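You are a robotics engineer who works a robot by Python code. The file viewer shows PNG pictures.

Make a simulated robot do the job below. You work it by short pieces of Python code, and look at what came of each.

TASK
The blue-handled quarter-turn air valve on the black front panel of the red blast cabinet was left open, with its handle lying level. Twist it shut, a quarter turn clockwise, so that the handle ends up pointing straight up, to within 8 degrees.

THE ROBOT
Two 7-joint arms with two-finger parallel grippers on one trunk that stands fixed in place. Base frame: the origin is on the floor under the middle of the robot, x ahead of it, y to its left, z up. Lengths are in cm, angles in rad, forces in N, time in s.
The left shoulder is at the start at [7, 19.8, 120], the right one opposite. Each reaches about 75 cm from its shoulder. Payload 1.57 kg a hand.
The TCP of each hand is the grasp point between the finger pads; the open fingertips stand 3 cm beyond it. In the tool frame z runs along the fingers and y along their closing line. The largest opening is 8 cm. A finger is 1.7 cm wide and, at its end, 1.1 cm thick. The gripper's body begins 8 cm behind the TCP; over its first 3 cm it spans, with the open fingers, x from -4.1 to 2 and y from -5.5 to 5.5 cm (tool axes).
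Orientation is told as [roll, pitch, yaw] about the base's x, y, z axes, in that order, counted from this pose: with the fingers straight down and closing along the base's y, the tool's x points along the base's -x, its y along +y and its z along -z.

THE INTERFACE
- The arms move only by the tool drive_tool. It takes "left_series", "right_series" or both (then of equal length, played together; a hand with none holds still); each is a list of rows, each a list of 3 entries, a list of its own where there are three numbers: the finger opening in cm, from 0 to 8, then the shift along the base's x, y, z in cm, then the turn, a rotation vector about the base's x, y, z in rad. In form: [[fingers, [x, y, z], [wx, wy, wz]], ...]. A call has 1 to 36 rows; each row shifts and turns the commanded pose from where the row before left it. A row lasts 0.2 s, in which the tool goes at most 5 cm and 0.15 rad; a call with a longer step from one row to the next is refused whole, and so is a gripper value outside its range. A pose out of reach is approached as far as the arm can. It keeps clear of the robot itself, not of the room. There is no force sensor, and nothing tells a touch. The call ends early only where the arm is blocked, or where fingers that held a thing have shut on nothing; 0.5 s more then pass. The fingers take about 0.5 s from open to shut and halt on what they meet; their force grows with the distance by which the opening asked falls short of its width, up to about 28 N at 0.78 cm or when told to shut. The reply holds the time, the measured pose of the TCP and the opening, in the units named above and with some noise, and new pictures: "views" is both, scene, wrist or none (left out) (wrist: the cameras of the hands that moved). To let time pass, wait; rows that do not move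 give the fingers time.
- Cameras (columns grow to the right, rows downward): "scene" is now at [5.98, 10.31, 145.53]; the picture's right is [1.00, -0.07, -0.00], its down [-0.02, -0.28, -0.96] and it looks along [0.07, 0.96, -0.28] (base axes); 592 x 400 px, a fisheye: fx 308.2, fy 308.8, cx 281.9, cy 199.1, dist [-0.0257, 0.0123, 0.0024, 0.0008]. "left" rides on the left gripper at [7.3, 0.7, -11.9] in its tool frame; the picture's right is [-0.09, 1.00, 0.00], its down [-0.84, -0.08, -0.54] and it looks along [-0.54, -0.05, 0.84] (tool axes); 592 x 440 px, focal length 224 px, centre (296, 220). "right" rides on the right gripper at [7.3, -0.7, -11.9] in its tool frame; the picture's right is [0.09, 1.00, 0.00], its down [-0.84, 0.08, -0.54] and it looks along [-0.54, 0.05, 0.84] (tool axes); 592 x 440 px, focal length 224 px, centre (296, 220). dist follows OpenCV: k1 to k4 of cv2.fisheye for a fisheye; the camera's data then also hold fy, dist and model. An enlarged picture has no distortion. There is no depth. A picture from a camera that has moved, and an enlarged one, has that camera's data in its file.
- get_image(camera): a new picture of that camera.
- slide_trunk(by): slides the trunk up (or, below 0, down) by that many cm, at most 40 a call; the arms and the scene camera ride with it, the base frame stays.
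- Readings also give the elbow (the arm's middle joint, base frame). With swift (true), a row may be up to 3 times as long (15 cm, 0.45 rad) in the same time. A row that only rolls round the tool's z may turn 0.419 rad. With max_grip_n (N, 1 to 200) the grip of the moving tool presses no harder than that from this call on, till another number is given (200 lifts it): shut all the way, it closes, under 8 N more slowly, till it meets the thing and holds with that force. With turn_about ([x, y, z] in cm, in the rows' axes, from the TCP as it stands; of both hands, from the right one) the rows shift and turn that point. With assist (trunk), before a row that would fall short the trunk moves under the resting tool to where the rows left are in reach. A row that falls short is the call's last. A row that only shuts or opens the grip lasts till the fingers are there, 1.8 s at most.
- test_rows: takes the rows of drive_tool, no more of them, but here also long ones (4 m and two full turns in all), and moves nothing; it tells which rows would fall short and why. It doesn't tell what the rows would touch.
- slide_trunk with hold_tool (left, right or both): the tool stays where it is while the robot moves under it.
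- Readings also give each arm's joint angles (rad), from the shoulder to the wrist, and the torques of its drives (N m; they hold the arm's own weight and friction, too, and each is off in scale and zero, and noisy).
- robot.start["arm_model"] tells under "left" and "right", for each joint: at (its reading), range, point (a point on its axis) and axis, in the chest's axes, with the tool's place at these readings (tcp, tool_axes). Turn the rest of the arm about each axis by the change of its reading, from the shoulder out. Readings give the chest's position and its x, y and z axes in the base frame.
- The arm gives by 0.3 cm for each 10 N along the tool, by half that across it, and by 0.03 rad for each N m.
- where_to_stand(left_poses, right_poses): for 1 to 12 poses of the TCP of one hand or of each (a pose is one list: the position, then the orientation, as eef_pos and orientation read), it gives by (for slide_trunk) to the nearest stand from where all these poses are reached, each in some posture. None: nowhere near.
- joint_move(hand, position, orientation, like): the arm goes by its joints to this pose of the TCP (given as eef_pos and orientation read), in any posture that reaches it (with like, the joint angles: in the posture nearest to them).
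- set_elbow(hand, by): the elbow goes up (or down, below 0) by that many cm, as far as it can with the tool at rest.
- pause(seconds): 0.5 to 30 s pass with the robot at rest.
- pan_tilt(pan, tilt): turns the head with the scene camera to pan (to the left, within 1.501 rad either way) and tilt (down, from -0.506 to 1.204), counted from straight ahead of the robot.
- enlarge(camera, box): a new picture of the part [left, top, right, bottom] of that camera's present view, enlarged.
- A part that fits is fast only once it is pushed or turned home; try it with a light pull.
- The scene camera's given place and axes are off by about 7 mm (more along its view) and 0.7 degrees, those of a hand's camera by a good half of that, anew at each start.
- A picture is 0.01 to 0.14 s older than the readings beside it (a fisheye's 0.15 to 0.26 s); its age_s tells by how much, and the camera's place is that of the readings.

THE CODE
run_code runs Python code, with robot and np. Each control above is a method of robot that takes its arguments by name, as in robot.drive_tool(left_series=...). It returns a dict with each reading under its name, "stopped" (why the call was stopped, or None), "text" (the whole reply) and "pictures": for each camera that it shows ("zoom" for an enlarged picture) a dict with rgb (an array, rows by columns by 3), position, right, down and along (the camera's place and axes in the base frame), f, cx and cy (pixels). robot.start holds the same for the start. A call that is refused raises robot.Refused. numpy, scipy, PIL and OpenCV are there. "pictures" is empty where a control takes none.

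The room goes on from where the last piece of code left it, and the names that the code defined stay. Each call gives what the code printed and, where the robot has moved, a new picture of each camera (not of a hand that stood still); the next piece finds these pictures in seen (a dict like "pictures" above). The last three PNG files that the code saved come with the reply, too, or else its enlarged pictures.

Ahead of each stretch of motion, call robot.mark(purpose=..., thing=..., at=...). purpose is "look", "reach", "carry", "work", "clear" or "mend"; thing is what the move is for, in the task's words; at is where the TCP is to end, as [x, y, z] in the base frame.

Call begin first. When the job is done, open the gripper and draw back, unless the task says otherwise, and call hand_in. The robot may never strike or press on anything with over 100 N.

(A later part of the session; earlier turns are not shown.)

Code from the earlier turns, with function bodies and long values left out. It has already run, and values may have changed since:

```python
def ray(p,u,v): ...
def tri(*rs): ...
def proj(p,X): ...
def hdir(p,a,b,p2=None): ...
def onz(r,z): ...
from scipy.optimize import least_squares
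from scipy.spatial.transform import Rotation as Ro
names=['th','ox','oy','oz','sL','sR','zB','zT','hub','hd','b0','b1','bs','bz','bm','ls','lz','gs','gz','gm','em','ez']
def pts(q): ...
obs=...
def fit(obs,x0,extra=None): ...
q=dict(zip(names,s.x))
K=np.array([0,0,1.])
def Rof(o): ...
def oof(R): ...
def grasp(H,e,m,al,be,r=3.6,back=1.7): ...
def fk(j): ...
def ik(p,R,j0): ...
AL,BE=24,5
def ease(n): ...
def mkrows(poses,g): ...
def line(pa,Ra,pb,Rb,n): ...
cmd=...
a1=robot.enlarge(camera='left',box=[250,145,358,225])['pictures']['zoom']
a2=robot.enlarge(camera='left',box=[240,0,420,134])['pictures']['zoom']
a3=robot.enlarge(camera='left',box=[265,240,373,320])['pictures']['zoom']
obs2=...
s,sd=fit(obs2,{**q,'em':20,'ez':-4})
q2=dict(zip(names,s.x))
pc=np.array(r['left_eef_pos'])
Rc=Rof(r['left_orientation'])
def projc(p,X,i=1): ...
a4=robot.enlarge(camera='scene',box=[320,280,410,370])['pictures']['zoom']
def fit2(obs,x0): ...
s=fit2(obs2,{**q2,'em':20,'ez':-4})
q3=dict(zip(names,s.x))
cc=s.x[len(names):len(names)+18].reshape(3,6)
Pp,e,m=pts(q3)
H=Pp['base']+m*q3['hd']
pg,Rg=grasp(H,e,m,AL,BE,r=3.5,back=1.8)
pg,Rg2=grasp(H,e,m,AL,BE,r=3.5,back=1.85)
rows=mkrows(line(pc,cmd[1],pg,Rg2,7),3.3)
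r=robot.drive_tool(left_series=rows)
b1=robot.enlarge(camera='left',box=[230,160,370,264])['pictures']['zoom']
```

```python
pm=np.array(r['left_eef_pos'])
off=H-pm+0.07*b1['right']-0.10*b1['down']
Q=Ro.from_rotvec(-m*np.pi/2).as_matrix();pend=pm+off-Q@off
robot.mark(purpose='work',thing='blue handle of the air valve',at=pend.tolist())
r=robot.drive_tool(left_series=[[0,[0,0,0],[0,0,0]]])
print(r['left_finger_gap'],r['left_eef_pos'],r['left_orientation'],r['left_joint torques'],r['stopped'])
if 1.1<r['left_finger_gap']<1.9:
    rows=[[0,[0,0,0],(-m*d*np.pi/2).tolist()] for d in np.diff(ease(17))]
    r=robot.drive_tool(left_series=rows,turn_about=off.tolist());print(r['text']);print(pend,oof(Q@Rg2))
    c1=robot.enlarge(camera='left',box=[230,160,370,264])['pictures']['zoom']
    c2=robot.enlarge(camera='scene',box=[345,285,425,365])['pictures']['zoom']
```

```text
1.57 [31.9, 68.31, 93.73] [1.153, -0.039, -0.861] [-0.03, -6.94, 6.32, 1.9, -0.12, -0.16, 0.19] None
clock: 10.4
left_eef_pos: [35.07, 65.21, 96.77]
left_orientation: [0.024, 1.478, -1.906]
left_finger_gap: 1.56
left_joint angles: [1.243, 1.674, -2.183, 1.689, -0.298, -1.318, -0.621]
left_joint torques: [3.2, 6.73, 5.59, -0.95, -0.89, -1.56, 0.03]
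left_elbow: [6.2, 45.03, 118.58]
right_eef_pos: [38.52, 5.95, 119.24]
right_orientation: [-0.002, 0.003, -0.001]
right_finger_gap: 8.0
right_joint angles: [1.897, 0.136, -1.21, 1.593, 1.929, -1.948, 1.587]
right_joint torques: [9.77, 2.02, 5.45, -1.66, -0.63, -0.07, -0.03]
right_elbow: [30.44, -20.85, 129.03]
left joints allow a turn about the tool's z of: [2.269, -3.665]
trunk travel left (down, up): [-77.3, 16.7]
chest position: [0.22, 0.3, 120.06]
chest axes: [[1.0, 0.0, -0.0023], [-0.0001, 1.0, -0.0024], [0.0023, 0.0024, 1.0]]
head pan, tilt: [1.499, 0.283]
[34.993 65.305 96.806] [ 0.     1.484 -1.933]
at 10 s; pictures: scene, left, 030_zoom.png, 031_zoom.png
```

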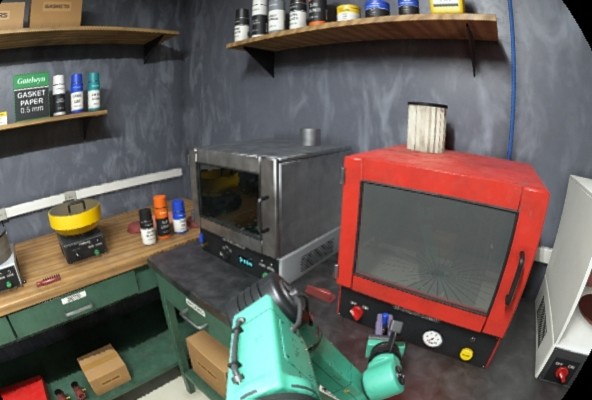

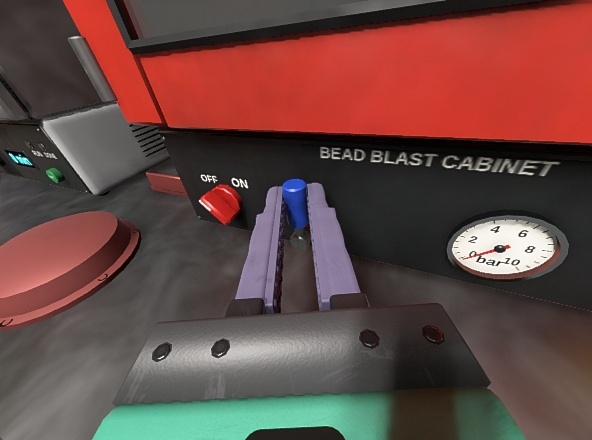

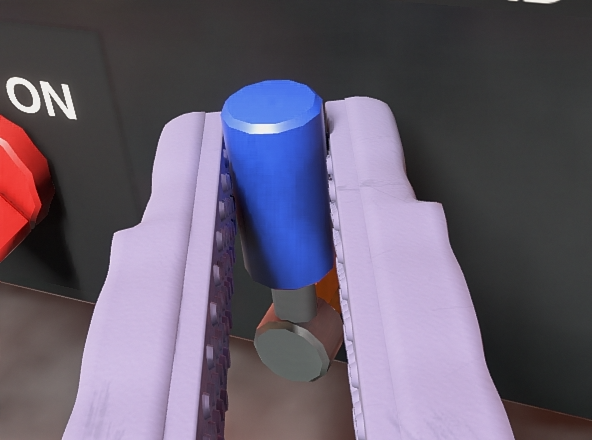

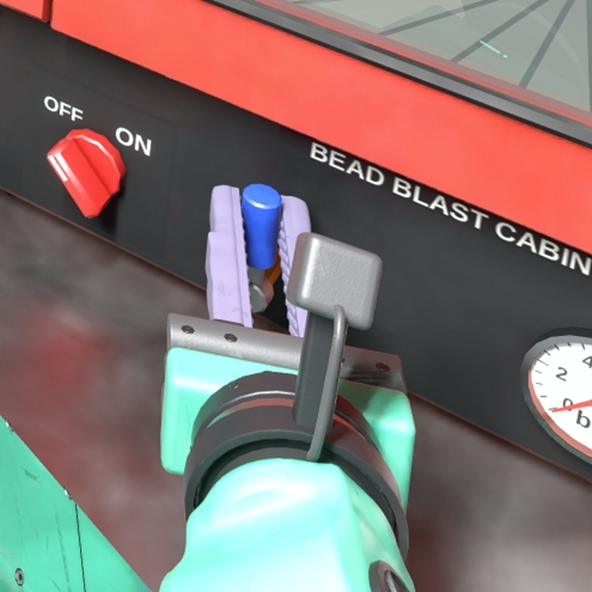

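```python
def ang(p,uv,i):
    A=np.arange(60,120,.25);D=[np.linalg.norm(projc(p,H+q3['b1']*(e*np.cos(a)+K*np.sin(a)),i)-uv) for a in np.radians(A)]
    return A[np.argmin(D)],min(D)
As=ang(c2,[261,197],0),ang(c1,[272,103],1);print(As)
if all(abs(a[0]-90)<5 for a in As):
    pm=np.array(r['left_eef_pos']);Re=Q@Rg2;pout=pm-Re[:,2]*9+K*2.5
    rows=[[3.2,[0,0,0],[0,0,0]]]+mkrows(line(pm,Re,pout,Re,7),3.2)
    for rw,g in zip(rows[-3:],(5,7,8)): rw[0]=g
    t=robot.test_rows(left_series=rows)['text'];print(t)
    if 'every row' in t:
        robot.mark(purpose='clear',thing='blue handle of the air valve',at=pout.tolist())
        r=robot.drive_tool(left_series=rows);print(r['text'])
        d1=robot.enlarge(camera='left',box=[230,140,370,244])['pictures']['zoom']
        d2=robot.enlarge(camera='scene',box=[345,285,425,365])['pictures']['zoom']
```

```text
((np.float64(88.5), np.float64(2.2762039216213306)), (np.float64(91.5), np.float64(6.427015496057538)))
every row is in reach
clock: 13.4
left_eef_pos: [32.0, 56.79, 99.9]
left_orientation: [-0.031, 1.478, -1.969]
left_finger_gap: 7.99
left_joint angles: [1.199, 1.822, -2.142, 2.103, -0.361, -1.578, -0.742]
left_joint torques: [1.32, 4.97, 3.91, 1.17, -0.65, -0.54, 0.06]
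left_elbow: [2.8, 44.75, 120.19]
right_eef_pos: [38.5, 5.91, 119.24]
right_orientation: [-0.002, 0.003, -0.001]
right_finger_gap: 8.0
right_joint angles: [1.897, 0.134, -1.21, 1.592, 1.929, -1.948, 1.587]
right_joint torques: [9.88, 1.78, 5.39, -1.74, -0.63, -0.05, -0.04]
right_elbow: [30.37, -20.62, 129.08]
left joints allow a turn about the tool's z of: [2.269, -3.84]
trunk travel left (down, up): [-77.3, 16.7]
chest position: [0.23, 0.2, 120.05]
chest axes: [[1.0, 0.0, -0.0018], [0.0, 1.0, -0.0016], [0.0018, 0.0016, 1.0]]
head pan, tilt: [1.499, 0.283]
at 13 s; pictures: scene, left, 035_zoom.png, 036_zoom.png
```

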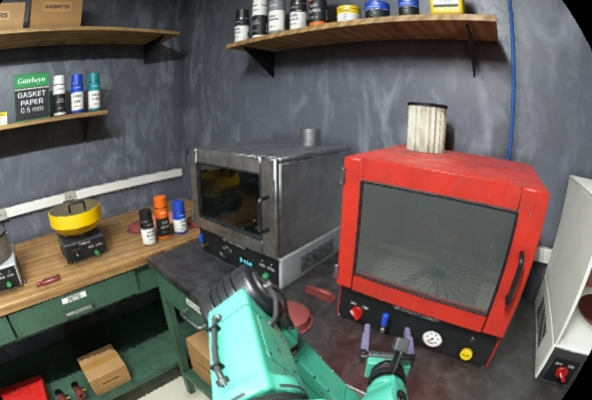

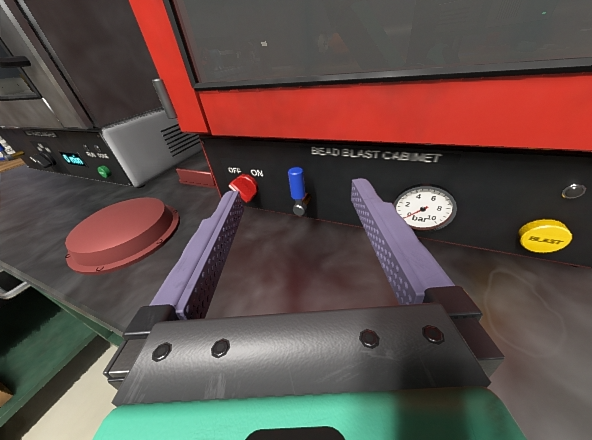

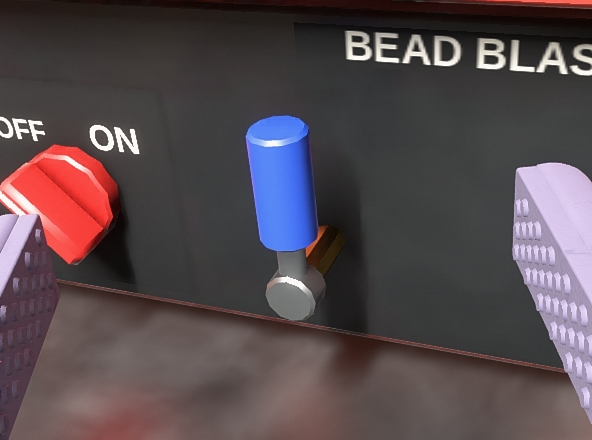

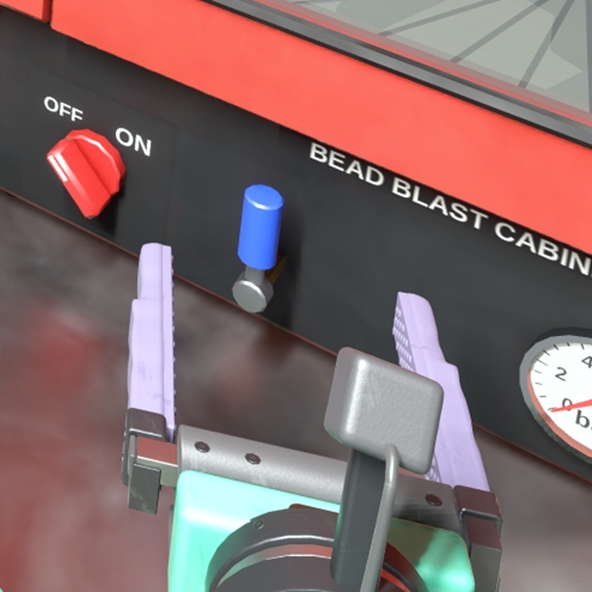

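```python
for p,top,hub,i in((d1,[277,128],[291,298],1),(d2,[264,197],[250,295],0)):
    sh=projc(p,Pp['hub'],i)-hub;print(sh,ang(p,np.array(top)+sh,i))
```

```text
[-6.665  4.266] (np.float64(89.25), np.float64(0.8362839681160326))
[-0.959  1.812] (np.float64(89.75), np.float64(2.9950333434173357))
at 13 s; pictures: none, as the robot has not moved
```

Request:
hand_in()

```text
Handed in.
```

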